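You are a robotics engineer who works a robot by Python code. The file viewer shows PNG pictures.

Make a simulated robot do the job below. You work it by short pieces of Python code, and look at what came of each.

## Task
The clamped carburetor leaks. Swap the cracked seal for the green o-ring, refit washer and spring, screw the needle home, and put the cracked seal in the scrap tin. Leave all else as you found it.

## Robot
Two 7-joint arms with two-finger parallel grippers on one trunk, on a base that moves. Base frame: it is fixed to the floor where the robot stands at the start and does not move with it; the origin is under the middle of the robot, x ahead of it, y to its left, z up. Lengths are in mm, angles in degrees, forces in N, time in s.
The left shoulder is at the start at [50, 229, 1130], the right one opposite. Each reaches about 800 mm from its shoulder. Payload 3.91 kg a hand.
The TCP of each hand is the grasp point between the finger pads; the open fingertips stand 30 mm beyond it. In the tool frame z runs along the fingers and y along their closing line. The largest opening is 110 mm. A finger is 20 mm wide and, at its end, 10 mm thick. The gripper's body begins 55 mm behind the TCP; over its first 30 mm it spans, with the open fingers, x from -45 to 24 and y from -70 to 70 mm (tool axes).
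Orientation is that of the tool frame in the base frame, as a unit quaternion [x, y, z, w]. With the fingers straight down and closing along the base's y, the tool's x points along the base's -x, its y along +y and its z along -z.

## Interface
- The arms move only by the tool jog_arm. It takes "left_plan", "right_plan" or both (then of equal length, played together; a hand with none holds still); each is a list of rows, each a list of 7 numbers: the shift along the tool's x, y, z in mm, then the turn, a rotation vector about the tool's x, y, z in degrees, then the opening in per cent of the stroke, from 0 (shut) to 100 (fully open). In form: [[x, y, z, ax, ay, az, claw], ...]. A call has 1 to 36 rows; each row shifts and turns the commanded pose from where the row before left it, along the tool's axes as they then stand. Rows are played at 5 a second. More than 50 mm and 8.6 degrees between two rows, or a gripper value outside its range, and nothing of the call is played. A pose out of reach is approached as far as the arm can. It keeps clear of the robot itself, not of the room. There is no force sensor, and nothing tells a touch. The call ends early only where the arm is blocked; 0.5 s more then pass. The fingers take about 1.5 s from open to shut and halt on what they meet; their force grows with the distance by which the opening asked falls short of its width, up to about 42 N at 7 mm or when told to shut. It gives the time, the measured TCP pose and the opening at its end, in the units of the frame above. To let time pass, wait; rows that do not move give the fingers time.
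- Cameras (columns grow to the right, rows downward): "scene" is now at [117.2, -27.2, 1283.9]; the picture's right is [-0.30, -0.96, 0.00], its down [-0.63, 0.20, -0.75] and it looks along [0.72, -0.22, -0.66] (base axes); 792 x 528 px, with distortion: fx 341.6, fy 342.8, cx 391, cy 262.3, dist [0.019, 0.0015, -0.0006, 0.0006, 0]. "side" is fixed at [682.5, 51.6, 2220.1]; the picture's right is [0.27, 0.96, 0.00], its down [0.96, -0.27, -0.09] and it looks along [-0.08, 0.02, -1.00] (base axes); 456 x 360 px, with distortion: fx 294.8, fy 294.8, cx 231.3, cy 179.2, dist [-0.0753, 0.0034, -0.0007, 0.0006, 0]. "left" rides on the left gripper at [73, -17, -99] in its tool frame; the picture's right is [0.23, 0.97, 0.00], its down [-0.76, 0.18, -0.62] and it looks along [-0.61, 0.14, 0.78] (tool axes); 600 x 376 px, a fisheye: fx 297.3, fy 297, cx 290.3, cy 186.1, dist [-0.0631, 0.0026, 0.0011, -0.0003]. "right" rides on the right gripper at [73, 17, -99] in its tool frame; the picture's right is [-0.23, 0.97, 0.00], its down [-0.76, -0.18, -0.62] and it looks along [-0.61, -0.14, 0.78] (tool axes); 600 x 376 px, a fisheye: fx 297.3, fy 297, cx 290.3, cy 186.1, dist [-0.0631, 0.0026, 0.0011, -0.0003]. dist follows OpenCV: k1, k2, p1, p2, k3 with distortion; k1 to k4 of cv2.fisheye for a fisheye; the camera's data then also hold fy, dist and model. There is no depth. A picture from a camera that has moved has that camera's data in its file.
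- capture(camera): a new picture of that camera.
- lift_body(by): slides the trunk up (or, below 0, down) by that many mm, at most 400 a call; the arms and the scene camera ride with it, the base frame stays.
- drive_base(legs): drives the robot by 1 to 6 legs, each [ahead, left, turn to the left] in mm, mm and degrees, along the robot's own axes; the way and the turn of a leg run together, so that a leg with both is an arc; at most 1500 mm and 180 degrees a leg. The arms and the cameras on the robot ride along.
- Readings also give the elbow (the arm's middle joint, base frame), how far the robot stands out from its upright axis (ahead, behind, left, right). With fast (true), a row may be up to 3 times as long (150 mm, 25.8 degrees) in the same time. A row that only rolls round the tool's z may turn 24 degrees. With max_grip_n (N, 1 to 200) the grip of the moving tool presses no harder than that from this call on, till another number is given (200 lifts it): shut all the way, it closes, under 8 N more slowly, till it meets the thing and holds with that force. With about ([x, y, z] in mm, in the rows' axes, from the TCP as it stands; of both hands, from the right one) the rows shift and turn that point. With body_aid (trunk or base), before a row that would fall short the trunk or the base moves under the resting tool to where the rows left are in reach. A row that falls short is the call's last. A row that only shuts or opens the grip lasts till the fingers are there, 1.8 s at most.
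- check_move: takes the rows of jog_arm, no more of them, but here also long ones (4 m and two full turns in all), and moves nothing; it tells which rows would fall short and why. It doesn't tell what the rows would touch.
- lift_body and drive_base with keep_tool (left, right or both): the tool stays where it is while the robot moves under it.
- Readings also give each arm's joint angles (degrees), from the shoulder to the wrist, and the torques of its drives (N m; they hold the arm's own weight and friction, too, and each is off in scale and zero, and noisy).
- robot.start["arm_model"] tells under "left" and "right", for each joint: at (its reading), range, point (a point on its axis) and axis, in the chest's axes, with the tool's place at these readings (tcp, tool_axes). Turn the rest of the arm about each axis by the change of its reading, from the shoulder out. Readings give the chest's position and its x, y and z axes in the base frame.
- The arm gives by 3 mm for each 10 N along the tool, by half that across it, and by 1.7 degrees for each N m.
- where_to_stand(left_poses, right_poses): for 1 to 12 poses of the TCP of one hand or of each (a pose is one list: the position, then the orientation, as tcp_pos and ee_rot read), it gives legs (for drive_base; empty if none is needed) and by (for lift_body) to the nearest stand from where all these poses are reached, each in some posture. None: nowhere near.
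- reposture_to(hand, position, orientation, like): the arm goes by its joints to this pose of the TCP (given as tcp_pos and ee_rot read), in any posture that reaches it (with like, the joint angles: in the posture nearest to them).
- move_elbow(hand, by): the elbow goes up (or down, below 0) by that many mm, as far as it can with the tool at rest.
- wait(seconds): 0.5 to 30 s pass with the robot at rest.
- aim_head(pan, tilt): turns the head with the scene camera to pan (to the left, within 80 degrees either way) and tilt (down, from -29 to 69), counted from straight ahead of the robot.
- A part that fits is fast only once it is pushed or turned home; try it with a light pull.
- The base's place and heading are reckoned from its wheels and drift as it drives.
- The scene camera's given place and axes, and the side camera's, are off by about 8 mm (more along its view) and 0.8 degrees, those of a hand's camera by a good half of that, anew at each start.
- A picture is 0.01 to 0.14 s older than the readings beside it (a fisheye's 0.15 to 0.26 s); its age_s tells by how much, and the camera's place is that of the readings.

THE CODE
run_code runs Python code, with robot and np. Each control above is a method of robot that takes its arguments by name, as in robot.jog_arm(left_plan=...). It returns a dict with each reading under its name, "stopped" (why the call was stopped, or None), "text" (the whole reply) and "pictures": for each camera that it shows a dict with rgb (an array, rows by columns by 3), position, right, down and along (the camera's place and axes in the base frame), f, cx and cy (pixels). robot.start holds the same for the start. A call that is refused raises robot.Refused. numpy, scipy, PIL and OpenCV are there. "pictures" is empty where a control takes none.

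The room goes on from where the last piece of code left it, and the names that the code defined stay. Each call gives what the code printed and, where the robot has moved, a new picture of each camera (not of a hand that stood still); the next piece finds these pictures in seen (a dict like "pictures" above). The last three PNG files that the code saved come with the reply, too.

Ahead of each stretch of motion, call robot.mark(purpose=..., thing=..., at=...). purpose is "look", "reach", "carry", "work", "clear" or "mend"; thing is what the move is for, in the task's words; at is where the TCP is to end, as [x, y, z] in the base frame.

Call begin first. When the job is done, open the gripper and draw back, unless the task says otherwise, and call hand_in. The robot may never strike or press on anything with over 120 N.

Request:
begin()

```text
The code runs in /workdir/runs/start0.
clock: 0.0
left_tcp_pos: [447.7, 48.2, 1141.7]
left_ee_rot: [0.0, 1.0, 0.001, 0.001]
left_finger_gap: 110.1
left_joint angles: [111.3, 18.8, -82.4, 84.0, -70.7, 105.9, -110.8]
left_joint torques: [12.24, 0.61, 5.69, -1.17, 0.07, -0.13, 0.02]
left_elbow: [325.0, 310.8, 1241.9]
right_tcp_pos: [330.9, -251.4, 1096.5]
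right_ee_rot: [0.0, 1.0, 0.001, 0.0]
right_finger_gap: 109.8
right_joint angles: [-14.3, 130.3, 33.4, 123.6, -49.9, 79.6, -133.0]
right_joint torques: [6.77, 5.0, 3.68, -2.81, 0.03, 0.13, 0.05]
right_elbow: [118.7, -458.5, 1329.3]
trunk travel left (down, up): [-350.0, 153.0]
robot x, y, heading: [-3.5, 2.9, -0.0]
stands out: [493.0, 295.0, 374.0, 532.0]
chest position: [0.8, 0.4, 1129.8]
chest axes: [[1.0, 0.0, 0.0], [0.0, 1.0, 0.0], [0.0, 0.0, 1.0]]
head pan, tilt: [-17.2, 41.2]
at 0 s; pictures: scene, right, left, side
```

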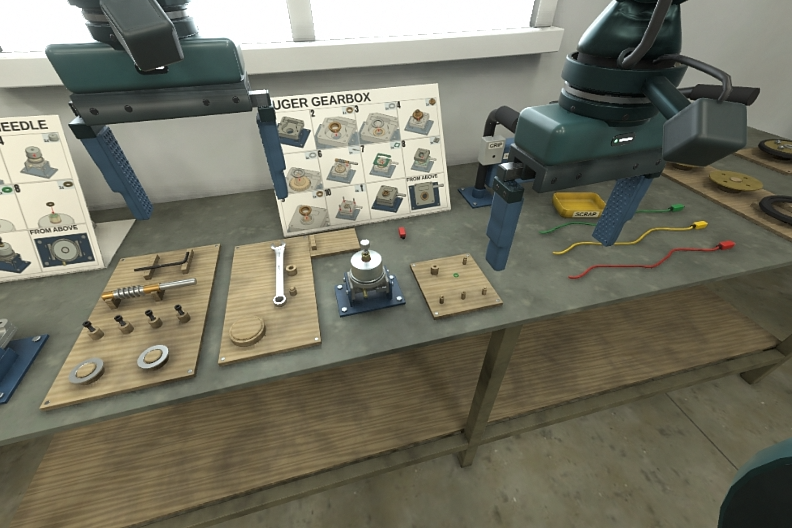

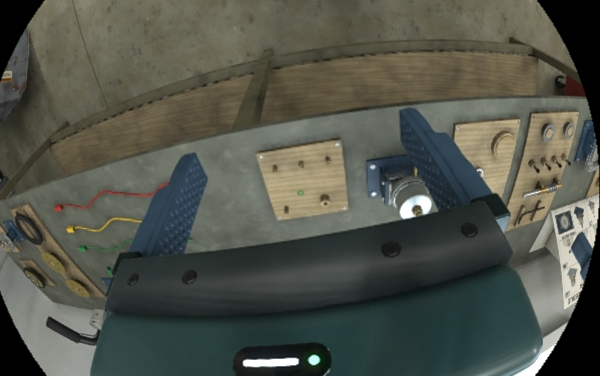

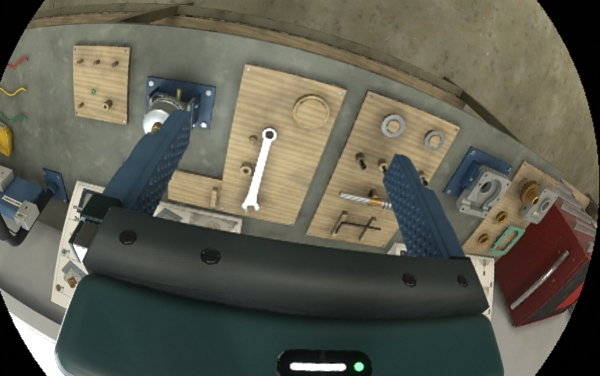

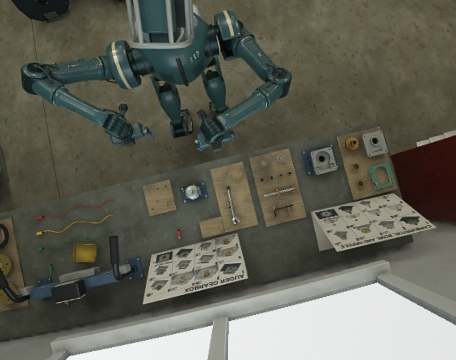

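```python
from PIL import Image
import cv2, os, json
print(os.getcwd())
print(robot.start.keys())
for k,v in robot.start.items():
    if k not in ('pictures','text'): print(k, v)
P=robot.start['pictures']
for k,v in P.items():
    print(k,{a:b for a,b in v.items() if a!='rgb'})
def crop(rgb,x0,y0,x1,y1,s,name):
    im=Image.fromarray(np.asarray(rgb).astype(np.uint8)).crop((x0,y0,x1,y1))
    im=im.resize((int((x1-x0)*s),int((y1-y0)*s)),Image.BICUBIC)
    im.save(name)
crop(P['scene']['rgb'],300,200,530,340,5,'a.png')
crop(P['scene']['rgb'],0,80,460,300,3,'b.png')
crop(P['side']['rgb'],0,110,456,330,3,'c.png')
```

```text
/workdir/runs/start0
dict_keys(['stopped', 'text', 'clock', 'left_tcp_pos', 'left_ee_rot', 'left_finger_gap', 'left_joint angles', 'left_joint torques', 'left_elbow', 'right_tcp_pos', 'right_ee_rot', 'right_finger_gap', 'right_joint angles', 'right_joint torques', 'right_elbow', 'trunk travel left (down, up)', 'robot x, y, heading', 'stands out', 'chest position', 'chest axes', 'head pan, tilt', 'pictures', 'arm_model'])
stopped None
clock 0.0
left_tcp_pos [447.7, 48.2, 1141.7]
left_ee_rot [0.0, 1.0, 0.001, 0.001]
left_finger_gap 110.1
left_joint angles [111.3, 18.8, -82.4, 84.0, -70.7, 105.9, -110.8]
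left_joint torques [12.24, 0.61, 5.69, -1.17, 0.07, -0.13, 0.02]
left_elbow [325.0, 310.8, 1241.9]
right_tcp_pos [330.9, -251.4, 1096.5]
right_ee_rot [0.0, 1.0, 0.001, 0.0]
right_finger_gap 109.8
right_joint angles [-14.3, 130.3, 33.4, 123.6, -49.9, 79.6, -133.0]
right_joint torques [6.77, 5.0, 3.68, -2.81, 0.03, 0.13, 0.05]
right_elbow [118.7, -458.5, 1329.3]
trunk travel left (down, up) [-350.0, 153.0]
robot x, y, heading [-3.5, 2.9, -0.0]
stands out [493.0, 295.0, 374.0, 532.0]
chest position [0.8, 0.4, 1129.8]
chest axes [[1.0, 0.0, 0.0], [0.0, 1.0, 0.0], [0.0, 0.0, 1.0]]
head pan, tilt [-17.2, 41.2]
arm_model {'left': {'at': [111.31, 18.81, -82.38, 83.96, -70.75, 105.93, -110.76], 'range': [[-66.0, 170.0], [-23.0, 147.0], [-147.0, 147.0], [2.0, 144.0], [-164.0, 164.0], [-115.0, 115.0], [-172.0, 172.0]], 'point': [[50.0, 164.6, 0.0], [50.0, 229.0, 0.0], [132.0, 259.0, 32.0], [328.4, 310.2, 111.5], [378.1, 232.3, 144.2], [447.7, 48.8, 200.2], [447.7, 48.8, 145.2]], 'axis': [[0.0, -1.0, 0.0], [-0.3635, 0.0, 0.9316], [-0.8819, -0.3224, -0.3441], [0.4001, -0.1255, -0.9078], [-0.341, 0.8991, -0.2745], [0.935, 0.3546, -0.0001], [0.0001, 0.0001, 1.0]], 'slides': [False, False, False, False, False, False, False], 'tcp': [447.7, 48.8, 10.2], 'tool_axes': [[-1.0, -0.0001, 0.0001], [-0.0001, 1.0, -0.0001], [-0.0001, -0.0001, -1.0]]}, 'right': {'at': [-14.26, 130.31, 33.43, 123.64, -49.86, 79.61, -133.05], 'range': [[-66.0, 170.0], [-23.0, 147.0], [-147.0, 147.0], [2.0, 144.0], [-164.0, 164.0], [-115.0, 115.0], [-172.0, 172.0]], 'point': [[50.0, -164.6, 0.0], [50.0, -229.0, 0.0], [64.8, -299.9, 58.3], [117.7, -458.3, 198.4], [194.9, -398.0, 193.9], [331.8, -251.3, 157.2], [331.8, -251.2, 102.2]], 'axis': [[0.0, -1.0, 0.0], [-0.9692, 0.0, 0.2463], [0.1594, -0.7625, 0.627], [-0.3772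, 0.5399, 0.7525], [0.6713, 0.7192, -0.1794], [-0.7309, 0.6824, 0.0006], [0.0002, 0.0012, -1.0]], 'slides': [False, False, False, False, False, False, False], 'tcp': [331.8, -251.0, -32.8], 'tool_axes': [[-1.0, -0.0002, -0.0002], [-0.0002, 1.0, 0.0012], [0.0002, 0.0012, -1.0]]}}
scene {'position': array([ 117.2,  -27.2, 1283.9]), 'right': array([-0.2961, -0.9552,  0.    ]), 'down': array([-0.6293,  0.1951, -0.7523]), 'along': array([ 0.7185, -0.2227, -0.6589]), 'f': 341.6, 'cx': 391.0, 'cy': 262.3, 'fy': 342.8, 'dist': array([ 0.019 ,  0.0015, -0.0006,  0.0006,  0.    ]), 'model': 'radial', 'age_s': 0.102}
right {'position': array([ 258.4, -233.1, 1196.7]), 'right': array([2.276e-01, 9.738e-01, 5.000e-04]), 'down': array([ 0.7616, -0.1783,  0.623 ]), 'along': array([ 0.6068, -0.1415, -0.7822]), 'f': 297.3, 'cx': 290.3, 'cy': 186.1, 'fy': 297.0, 'dist': array([-0.0631,  0.0026,  0.0011, -0.0003]), 'model': 'fisheye', 'age_s': 0.248}
left {'position': array([ 374. ,   31.2, 1238.3]), 'right': array([-0.2281,  0.9736,  0.0016]), 'down': array([0.7627, 0.1776, 0.6219]), 'along': array([ 0.6052,  0.1431, -0.783 ]), 'f': 297.3, 'cx': 290.3, 'cy': 186.1, 'fy': 297.0, 'dist': array([-0.0631,  0.0026,  0.0011, -0.0003]), 'model': 'fisheye', 'age_s': 0.243}
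side {'position': array([ 682.5,   51.6, 2220.1]), 'right': array([0.2717, 0.9624, 0.    ]), 'down': array([ 0.9587, -0.2707, -0.0878]), 'along': array([-0.0845,  0.0239, -0.9961]), 'f': 294.8, 'cx': 231.3, 'cy': 179.2, 'fy': 294.8, 'dist': array([-0.0753,  0.0034, -0.0007,  0.0006,  0.    ]), 'model': 'radial', 'age_s': 0.1}
at 0 s; pictures: a.png, b.png, c.png
```

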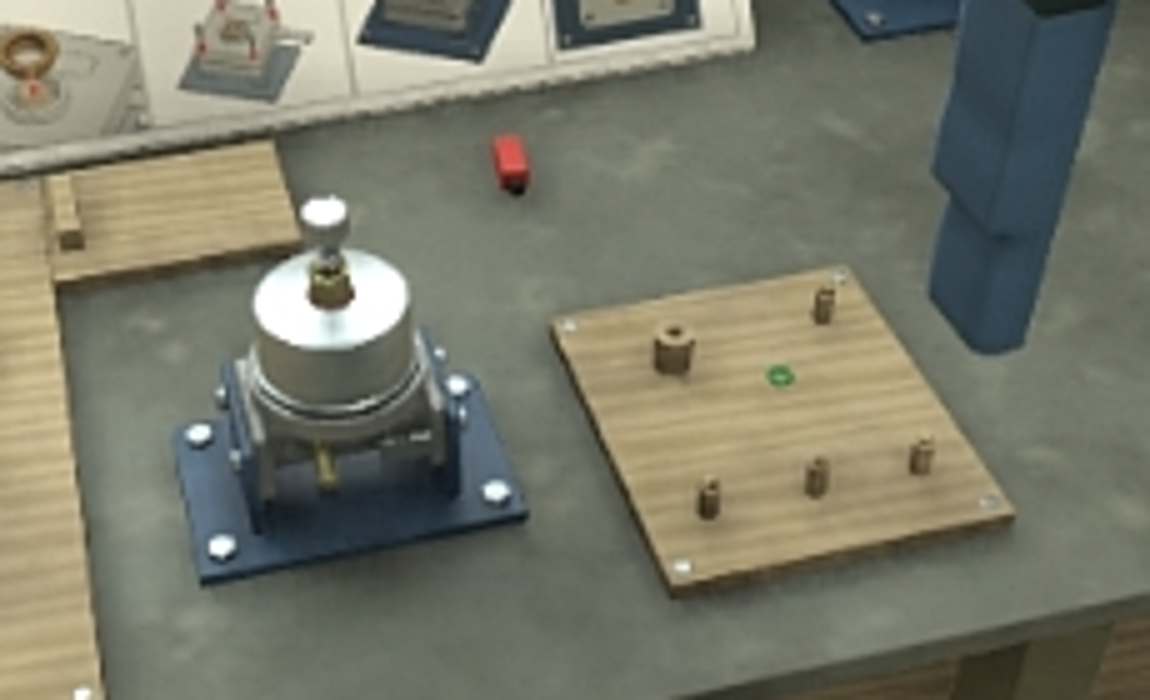

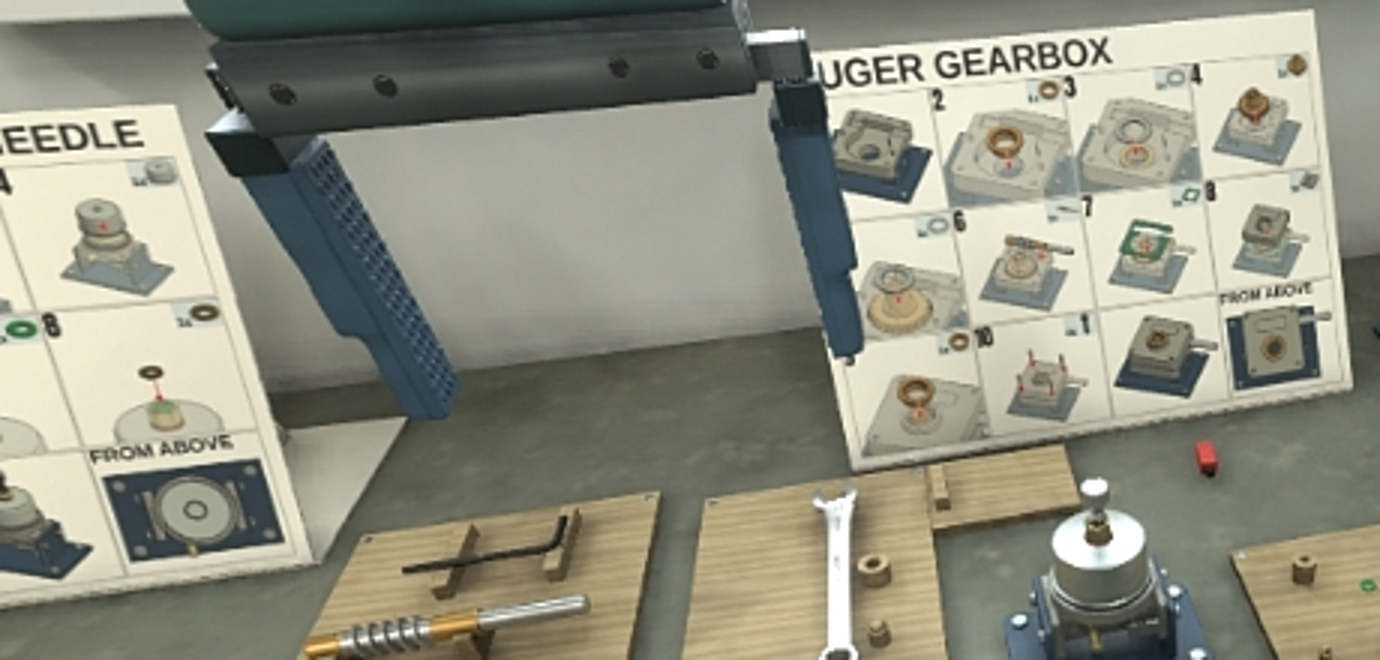

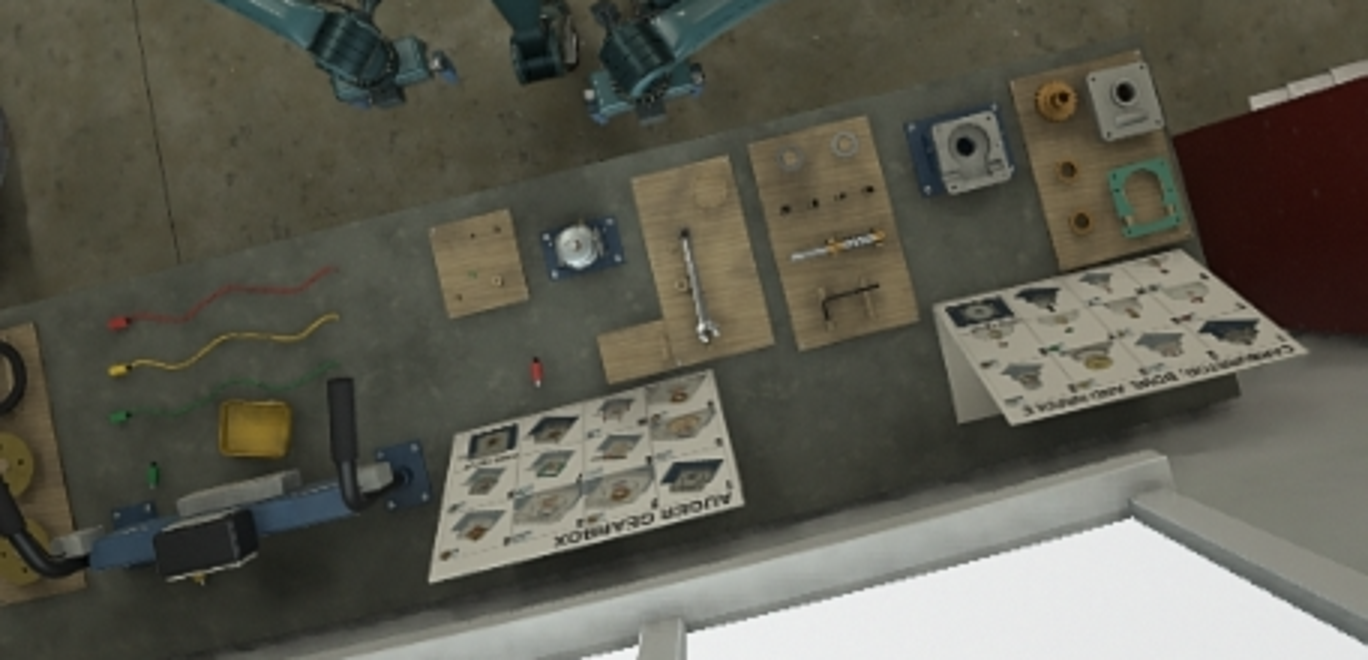

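```python
from scipy.spatial.transform import Rotation as Rot
from scipy.optimize import least_squares
np.set_printoptions(precision=2,suppress=True,linewidth=160)
def KK(c): return np.array([[c['f'],0,c['cx']],[0,c['fy'],c['cy']],[0,0,1.]])
def RC(c):
    R=np.array([c['right'],c['down'],c['along']],float).T
    U,S,Vt=np.linalg.svd(R); return U@Vt
def ray(c,uv):
    p=np.array(uv,float).reshape(1,1,2)
    if c['model']=='fisheye': n=cv2.fisheye.undistortPoints(p,KK(c),np.array(c['dist'],float))
    else: n=cv2.undistortPoints(p,KK(c),np.array(c['dist'],float))
    d=RC(c)@np.array([n[0,0,0],n[0,0,1],1.]); return np.array(c['position'],float),d/np.linalg.norm(d)
def proj(c,X):
    X=np.array(X,float).reshape(-1,3)
    Y=(X-np.array(c['position']))@RC(c)
    if c['model']=='fisheye':
        r=np.hypot(Y[:,0],Y[:,1]); th=np.arctan2(r,Y[:,2]); k=c['dist']
        td=th*(1+k[0]*th**2+k[1]*th**4+k[2]*th**6+k[3]*th**8)
        s=td/np.maximum(r,1e-9)
        uv=np.stack([c['f']*Y[:,0]*s+c['cx'],c['fy']*Y[:,1]*s+c['cy']],1)
    else:
        uv=cv2.projectPoints(Y.reshape(-1,1,3),np.zeros(3),np.zeros(3),KK(c),np.array(c['dist'],float))[0].reshape(-1,2)
    return uv if len(uv)>1 else uv[0]
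def onz(c,uv,z):
    o,d=ray(c,uv); return o+d*(z-o[2])/d[2]
def tri(obs):
    A=np.zeros((3,3));b=np.zeros(3);rs=[]
    for c,uv in obs:
        o,d=ray(c,uv);M=np.eye(3)-np.outer(d,d);A+=M;b+=M@o;rs.append((o,M))
    X=np.linalg.solve(A,b); return X,[round(float(np.linalg.norm(M@(X-o))),2) for o,M in rs]
S0=P
print('oring',tri([(P['scene'],(456,275.2)),(P['right'],(300.5,192.5)),(P['left'],(93.5,92)),(P['side'],(157.5,201.5))]))
print('needle top',tri([(P['scene'],(364.8,242.3)),(P['side'],(192.5,192))]))
for n,s,t in [('b1',(410,263.5),(176,210)),('b2',(469,253),(150,216)),('b3',(502.5,302),(143.5,186)),('b4',(434.5,317.5),(170,179.5))]:
    print(n,tri([(P['scene'],s),(P['side'],t)]))
print('card',onz(P['side'],(370,220),850))
print('tin',tri([(P['scene'],(579,201)),(P['side'],(85.5,252.5))]))
crop(P['right']['rgb'],240,120,460,240,6,'a.png')
crop(P['left']['rgb'],60,30,240,160,7,'b.png')
```

```text
oring (array([ 570.76, -291.25,  807.21]), [15.33, 6.02, 7.22, 5.97])
needle top (array([ 578.73, -110.16,  918.6 ]), [12.35, 12.35])
b1 (array([ 631.01, -219.96,  798.32]), [8.88, 8.88])
b2 (array([ 622.74, -351.02,  801.58]), [11.93, 11.93])
b3 (array([ 473.38, -344.19,  803.36]), [11.54, 11.54])
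b4 (array([ 479.54, -211.66,  797.54]), [10.3, 10.3])
card [928.36 658.46 850.  ]
tin (array([ 705.4 , -693.39,  822.46]), [13.86, 13.86])
at 0 s; pictures: a.png, b.png
```

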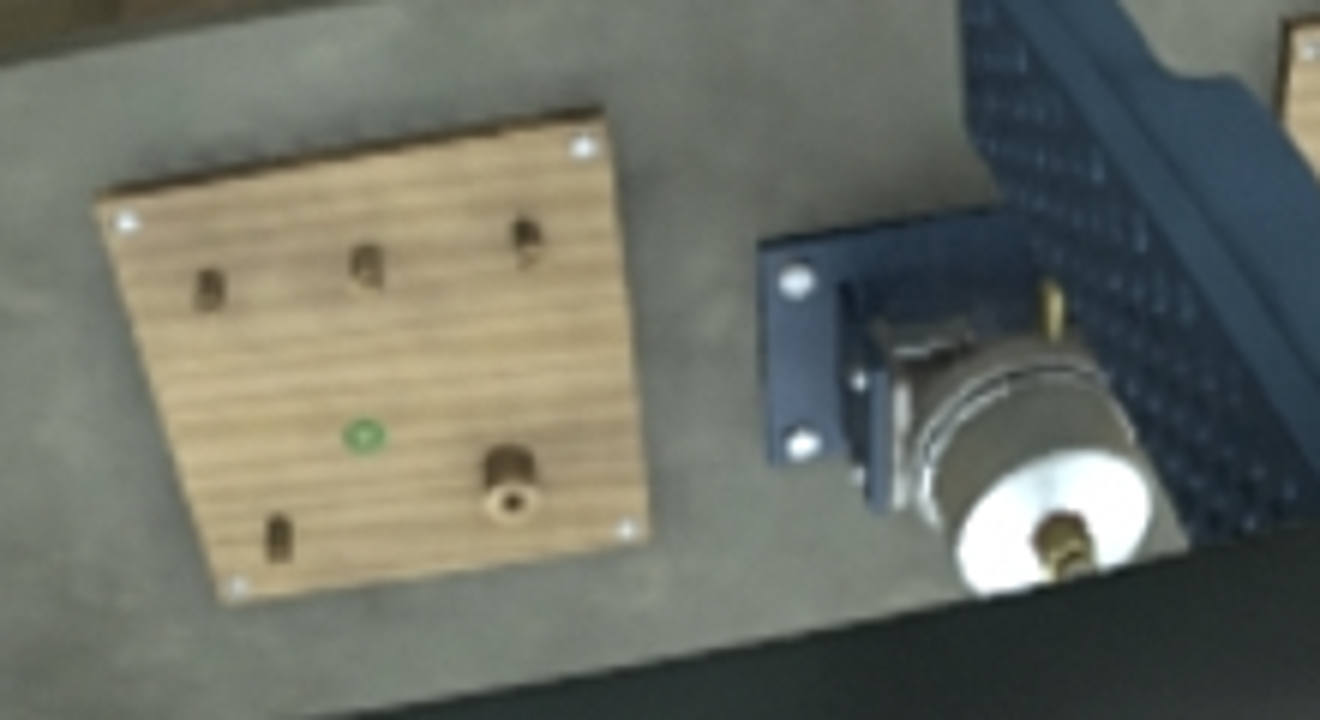

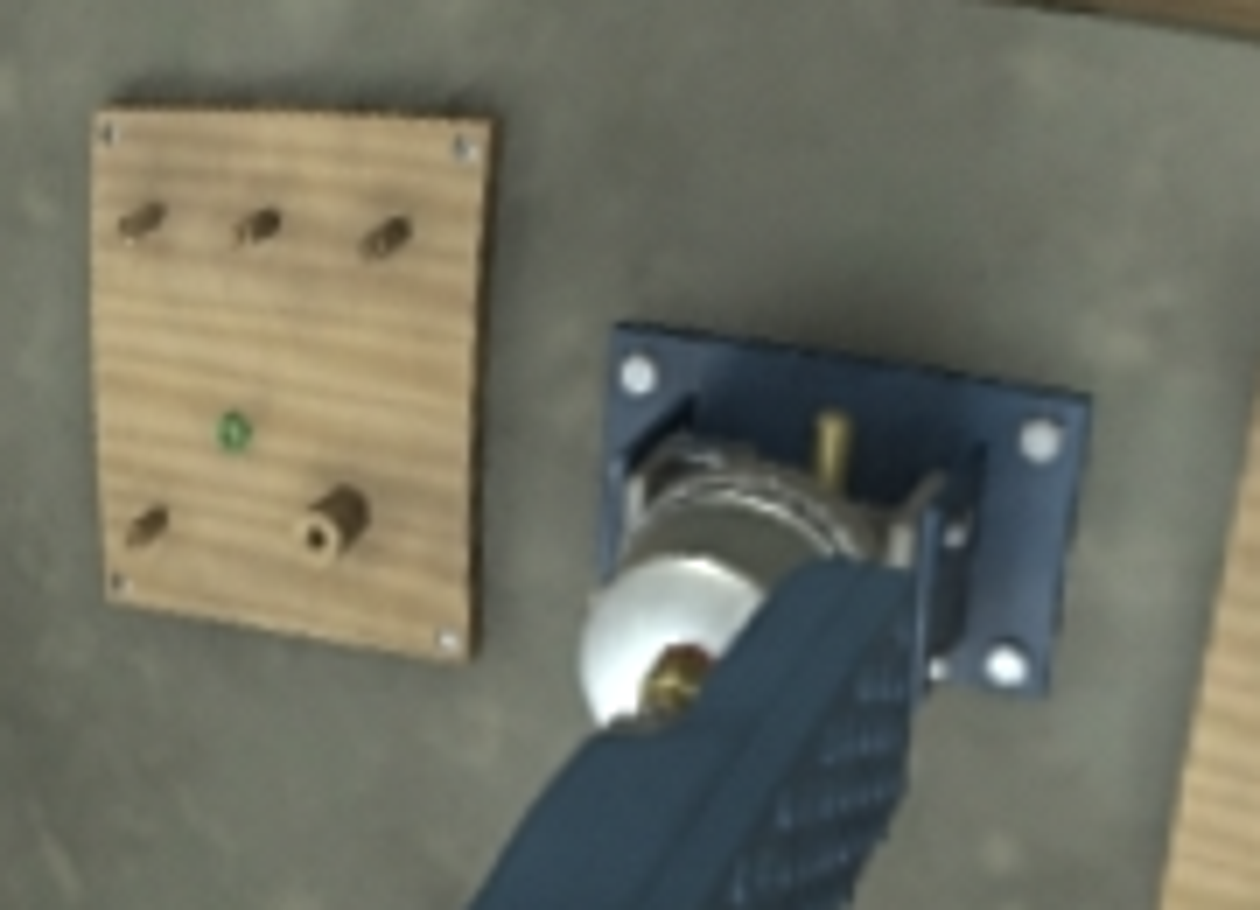

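```python
robot.mark(purpose="look",thing="carburetor instruction card",at=[447.7,48.2,1141.7])
r=robot.aim_head(pan=42,tilt=22)
print(r['text'])
c=robot.capture(camera='scene')['pictures']['scene']
crop(c['rgb'],270,170,530,350,5,'a.png')
```

```text
clock: 1.7
left_tcp_pos: [447.6, 48.2, 1141.7]
left_ee_rot: [0.0, 1.0, 0.001, 0.001]
left_finger_gap: 110.1
left_joint angles: [111.3, 18.8, -82.4, 84.0, -70.7, 105.9, -110.8]
left_joint torques: [12.15, 0.88, 5.84, -1.1, 0.05, -0.1, 0.02]
left_elbow: [325.0, 310.8, 1241.9]
right_tcp_pos: [330.9, -251.4, 1096.5]
right_ee_rot: [0.0, 1.0, 0.001, 0.0]
right_finger_gap: 109.8
right_joint angles: [-14.3, 130.3, 33.4, 123.6, -49.9, 79.6, -133.0]
right_joint torques: [6.68, 4.92, 3.7, -2.8, 0.02, 0.13, 0.04]
right_elbow: [118.7, -458.5, 1329.3]
trunk travel left (down, up): [-350.0, 153.0]
robot x, y, heading: [-3.5, 2.9, -0.0]
stands out: [493.0, 295.0, 374.0, 532.0]
chest position: [0.8, 0.4, 1129.8]
chest axes: [[1.0, 0.0, 0.0], [0.0, 1.0, 0.0], [0.0, 0.0, 1.0]]
head pan, tilt: [42.0, 22.0]
at 2 s; pictures: scene, side, a.png
```

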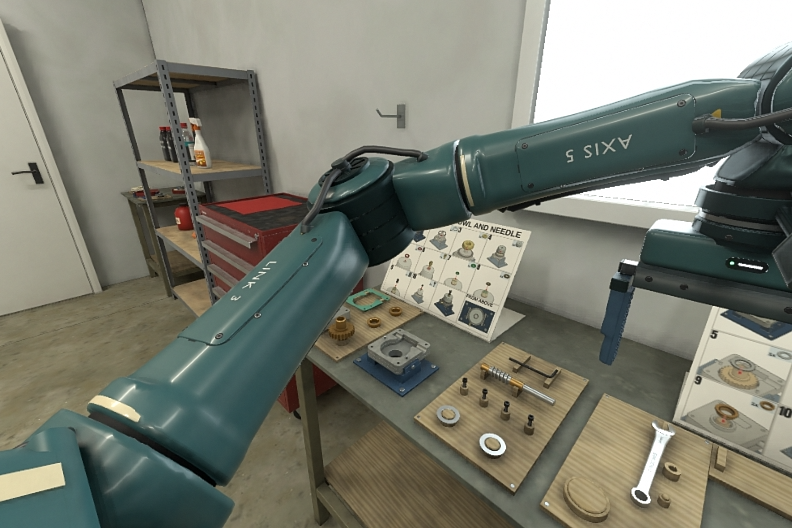

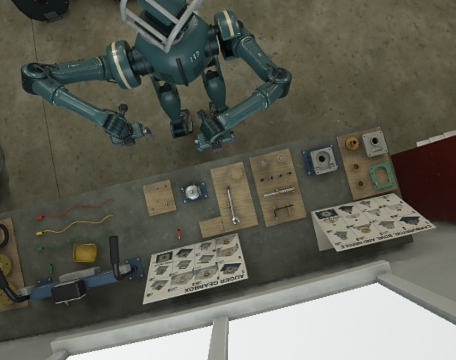

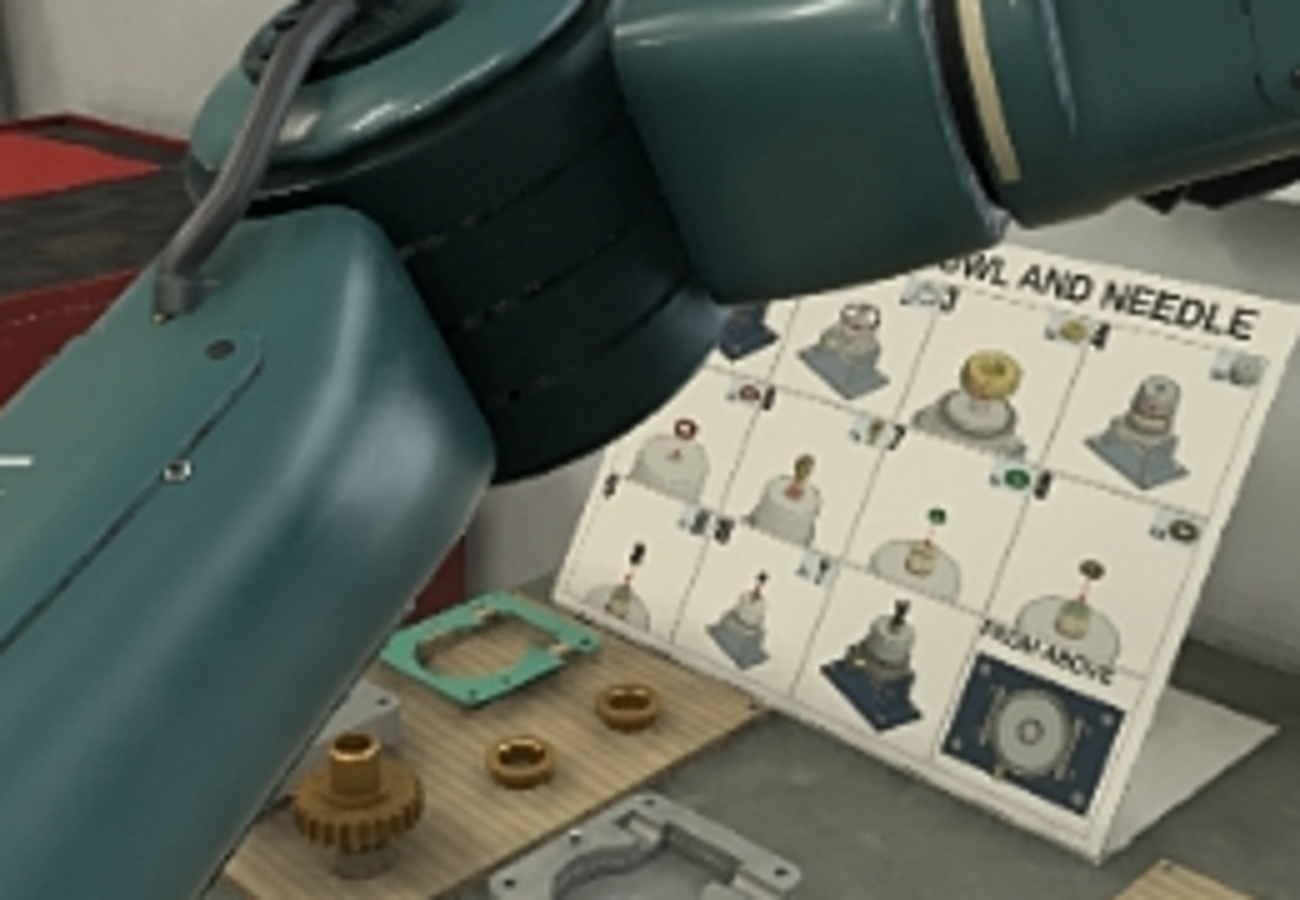

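```python
AM=robot.start['arm_model']
def fk(side,q,all=False):
    m=AM[side];R=np.eye(3);t=np.zeros(3);pts=[]
    for i in range(7):
        a=np.array(m['axis'][i]);a=a/np.linalg.norm(a);p=np.array(m['point'][i])
        pts.append(R@p+t)
        Ri=Rot.from_rotvec(a*np.radians(q[i]-m['at'][i])).as_matrix()
        t=t+R@(p-Ri@p);R=R@Ri
    p=R@np.array(m['tcp'])+t;Rt=R@np.array(m['tool_axes']).T
    return (p,Rt,pts) if all else (p,Rt)
def Rdown(yaw):  # yaw 0: tool x along -X
    return Rot.from_euler('z',yaw,degrees=True).as_matrix()@np.diag([-1.,1,-1])
def quat(R): return list(Rot.from_matrix(R).as_quat())
def pose(p,R): return [float(x) for x in list(p)+quat(R)]
tin=np.array([700,-690,890.])
d=np.array([0.85,-0.5,0]);d/=np.linalg.norm(d)
Rt=Rot.from_rotvec(np.cross([0,0,-1],d)*np.radians(15)).as_matrix()@Rdown(-30)
print(Rt[:,2])
print(robot.where_to_stand(right_poses=[pose([575,-115,930],Rdown(0)),pose([575,-115,1000],Rdown(-90)),pose([610,-330,830],Rdown(0)),pose(tin,Rt)]))
print(robot.where_to_stand(right_poses=[pose([575,-115,930],Rdown(0)),pose([575,-115,1000],Rdown(-90)),pose([610,-330,830],Rdown(0)),pose(tin,Rdown(0))]))
# bench edge
for uv in [(0,443),(400,345),(700,280)]: print(onz(S0['scene'],uv,790))
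for uv in [(60,208),(200,171),(330,135)]: print(onz(S0['side'],uv,790))
for uv in [(182,135),(215,148),(182,110)]: print('wheel',onz(S0['side'],uv,150))
crop(S0['side']['rgb'],20,0,320,200,4,'a.png')
crop(S0['scene']['rgb'],450,90,792,300,4,'b.png')
```

```text
[ 0.22 -0.13 -0.97]
{'stopped': None, 'text': 'legs: [[150.0, -150.0, 0.0], [0.0, 0.0, 15.0]]\nby: 0.0', 'legs': [[150.0, -150.0, 0.0], [0.0, 0.0, 15.0]], 'by': 0.0, 'pictures': {}}
{'stopped': None, 'text': 'legs: [[150.0, -225.0, 0.0], [0.0, 0.0, 30.0]]\nby: 0.0', 'legs': [[150.0, -225.0, 0.0], [0.0, 0.0, 30.0]], 'by': 0.0, 'pictures': {}}
[460.11 417.12 790.  ]
[ 445.81 -145.23  790.  ]
[ 416.81 -779.16  790.  ]
[ 468.49 -772.31  790.  ]
[480.93 -50.4  790.  ]
[482.13 619.21 790.  ]
wheel [ 104.66 -152.65  150.  ]
wheel [260.67  50.08 150.  ]
wheel [ -74.33 -105.87  150.  ]
at 2 s; pictures: scene, side, a.png, b.png
```

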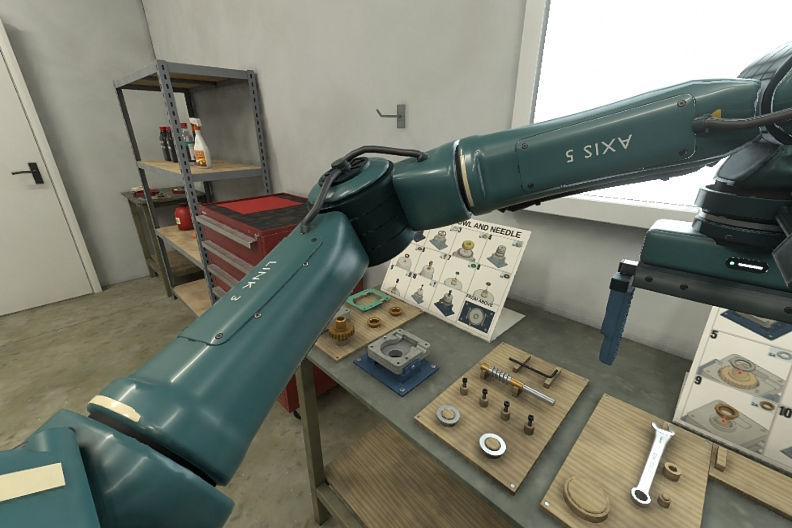

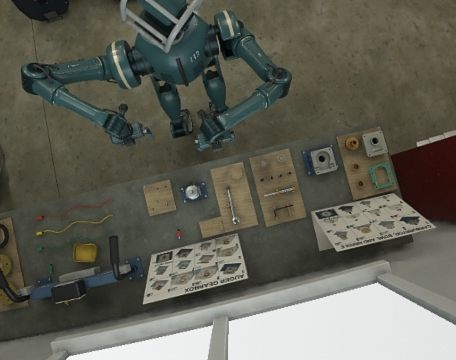

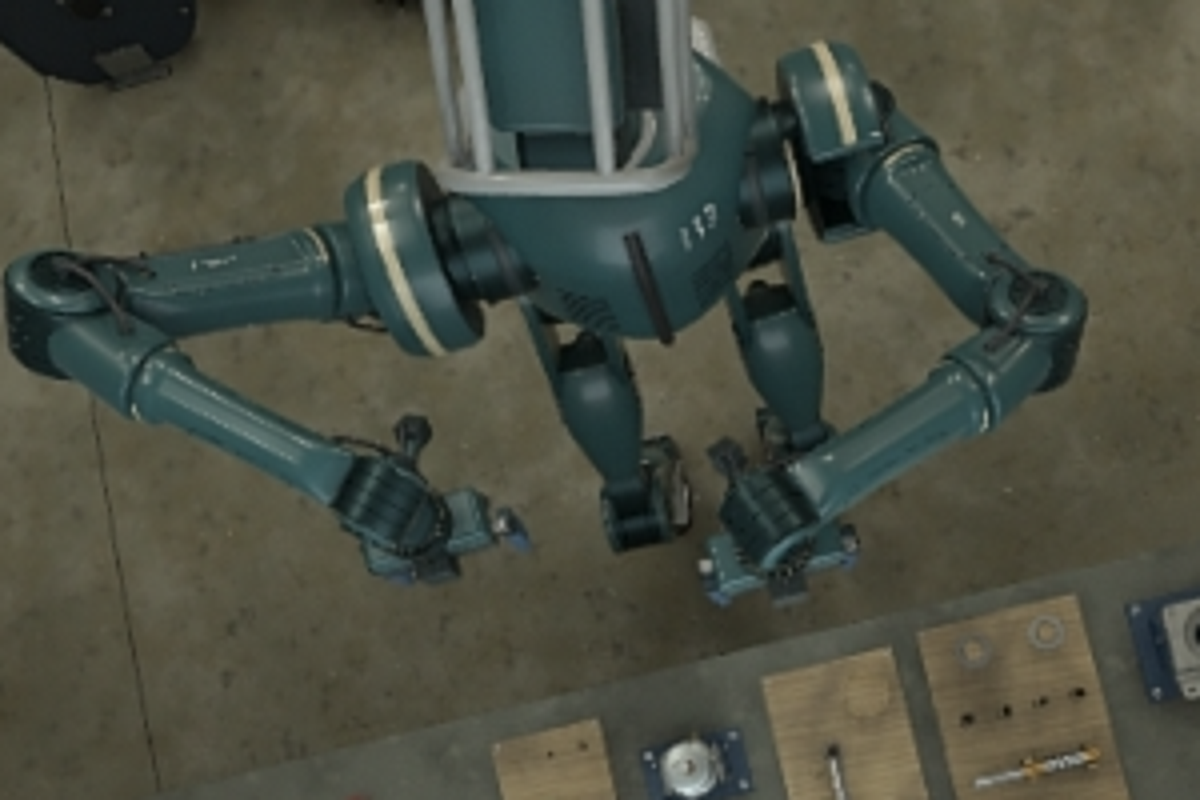

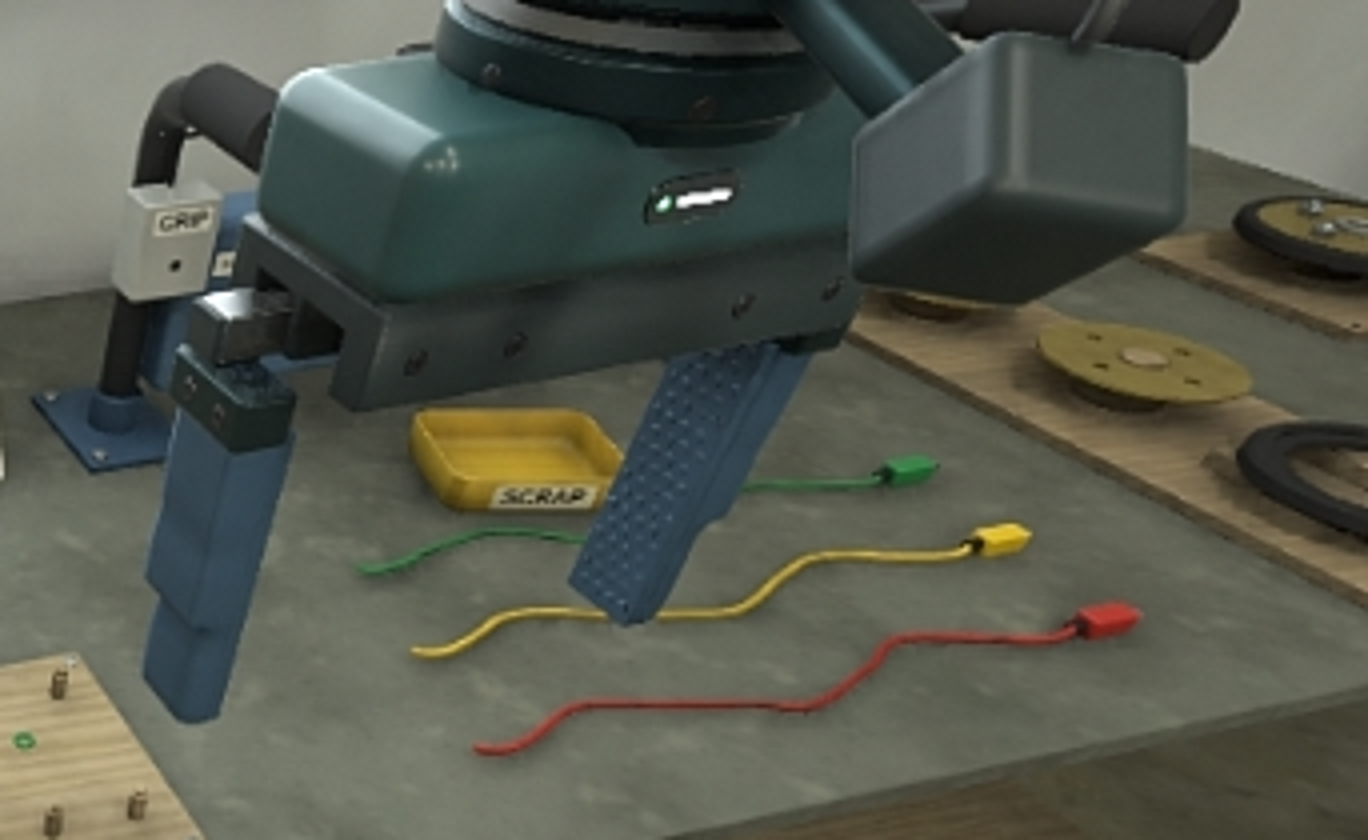

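```python
robot.mark(purpose="reach",thing="carburetor (stand in front of it)",at=[461,-401,1096])
r=robot.aim_head(pan=-8,tilt=48)
r=robot.drive_base(legs=[[130,-150,0]])
print(r['text'])
ST=r
LOG=[]
def snap(cams=('right','left','scene'),n=1,tag=''):
    out={}
    for k in cams:
        acc=None
        for i in range(n):
            rr=robot.capture(camera=k); c=rr['pictures'][k]
            a=np.asarray(c['rgb']).astype(np.float32)
            acc=a if acc is None else acc+a
        c=dict(c); c['rgb']=acc/n; out[k]=c
    out['st']={k:v for k,v in ST.items() if k not in('pictures','text')}; out['tag']=tag
    LOG.append(out); print('snap',len(LOG)-1,tag)
    return out
rr=robot.capture(camera='left'); print(rr.keys()); print(rr['text'])
```

```text
clock: 5.5
left_tcp_pos: [577.2, -108.8, 1139.4]
left_ee_rot: [0.0, 1.0, 0.001, 0.001]
left_finger_gap: 110.1
left_joint angles: [111.3, 18.8, -82.4, 84.0, -70.7, 105.9, -110.8]
left_joint torques: [12.27, 1.05, 5.75, -1.24, 0.08, -0.09, 0.03]
left_elbow: [458.8, 151.5, 1241.2]
right_tcp_pos: [462.1, -409.0, 1096.9]
right_ee_rot: [0.0, 1.0, 0.001, 0.0]
right_finger_gap: 109.8
right_joint angles: [-14.3, 130.3, 33.4, 123.6, -49.9, 79.6, -133.0]
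right_joint torques: [7.01, 5.66, 3.48, -2.61, 0.05, 0.12, 0.02]
right_elbow: [245.8, -615.6, 1330.7]
trunk travel left (down, up): [-350.0, 153.0]
robot x, y, heading: [133.9, -161.9, -0.0]
stands out: [493.0, 295.0, 373.0, 532.0]
chest position: [130.9, -157.1, 1129.4]
chest axes: [[1.0, -0.0008, -0.0002], [0.0008, 1.0, 0.0001], [0.0002, -0.0001, 1.0]]
head pan, tilt: [-8.0, 47.9]
dict_keys(['stopped', 'text', 'taken', 'pictures'])
taken
at 6 s; pictures: scene, right, left, side
```

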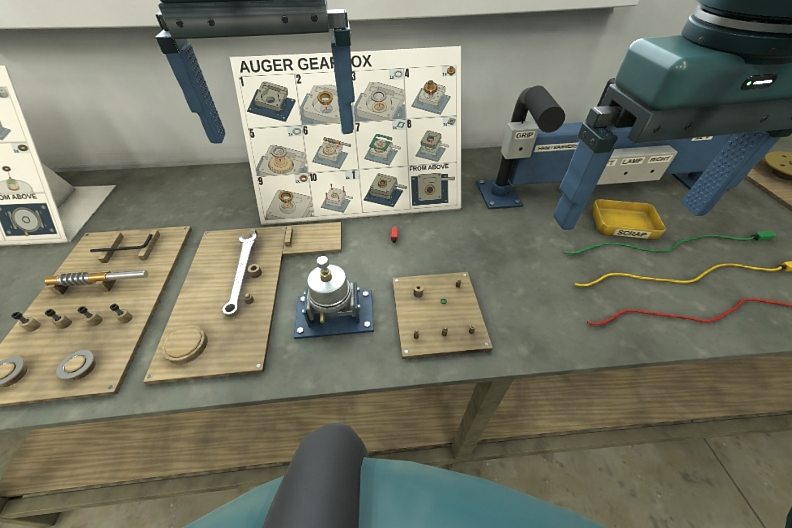

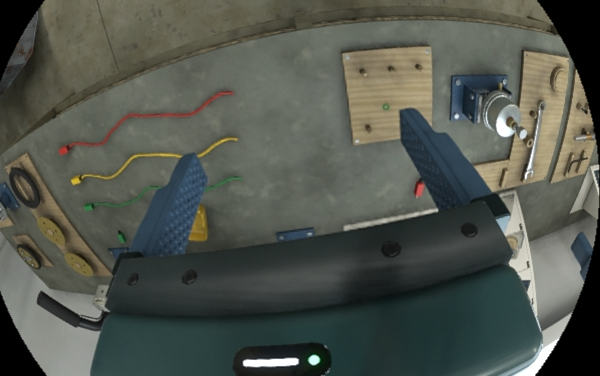

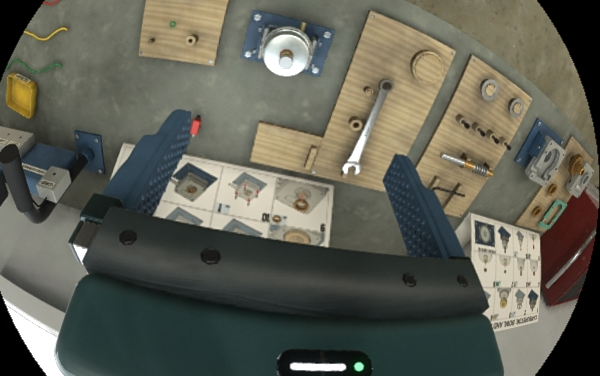

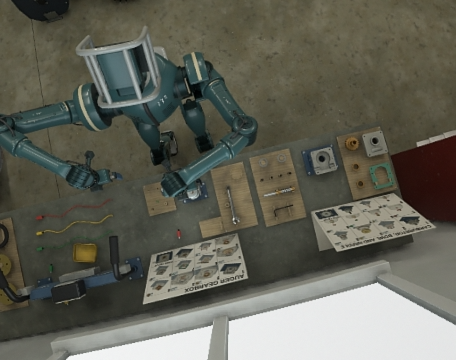

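```python
a=robot.capture(camera='left')['pictures']['left'];b=robot.capture(camera='left')['pictures']['left']
print(np.abs(a['rgb'].astype(float)-b['rgb']).mean(), a['position'],b['position'])
s=snap(n=6,tag='after drive')
def crop(rgb,x0,y0,x1,y1,s,name,pts=None,grid=10,gamma=1.0,lines=None,ret=False):
    a=np.asarray(rgb).astype(np.float32)
    W,H=int((x1-x0)*s),int((y1-y0)*s)
    xs=(x0+np.arange(W)/s).astype(np.float32);ys=(y0+np.arange(H)/s).astype(np.float32)
    mx,my=np.meshgrid(xs,ys)
    o=cv2.remap(a,mx,my,cv2.INTER_LANCZOS4)
    o=np.clip(o,0,255)
    if gamma!=1: o=255*(o/255)**gamma
    o=np.ascontiguousarray(o.astype(np.uint8))
    if grid:
        for x in range(int(np.ceil(x0/grid))*grid,int(x1),grid):
            X=int(round((x-x0)*s));cv2.line(o,(X,0),(X,8),(255,255,0),1);cv2.putText(o,str(x),(X+2,20),0,0.4,(255,255,0),1)
        for y in range(int(np.ceil(y0/grid))*grid,int(y1),grid):
            Y=int(round((y-y0)*s));cv2.line(o,(0,Y),(8,Y),(255,255,0),1);cv2.putText(o,str(y),(10,Y+4),0,0.4,(255,255,0),1)
    if pts is not None:
        for p in np.array(pts).reshape(-1,2):
            cv2.drawMarker(o,(int(round((p[0]-x0)*s)),int(round((p[1]-y0)*s))),(255,0,255),cv2.MARKER_CROSS,9,1)
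    if lines is not None:
        for i,L in enumerate(lines):
            col=(255,0,255)
            if isinstance(L,tuple): L,col=L
            q=np.round((np.array(L)-[x0,y0])*s*16).astype(np.int32)
            cv2.polylines(o,[q],False,col,1,cv2.LINE_AA,4)
    if name: Image.fromarray(o).save(name)
    if ret or not name: return o
crop(s['scene']['rgb'],285,245,505,365,6,'a.png')
crop(s['right']['rgb'],335,40,545,160,6,'b.png')
crop(s['left']['rgb'],130,0,345,90,6,'c.png')
```

```text
0.881119976359338 [ 504.9 -126.8 1238.5] [ 504.9 -126.8 1238.5]
snap 0 after drive
at 6 s; pictures: a.png, b.png, c.png
```

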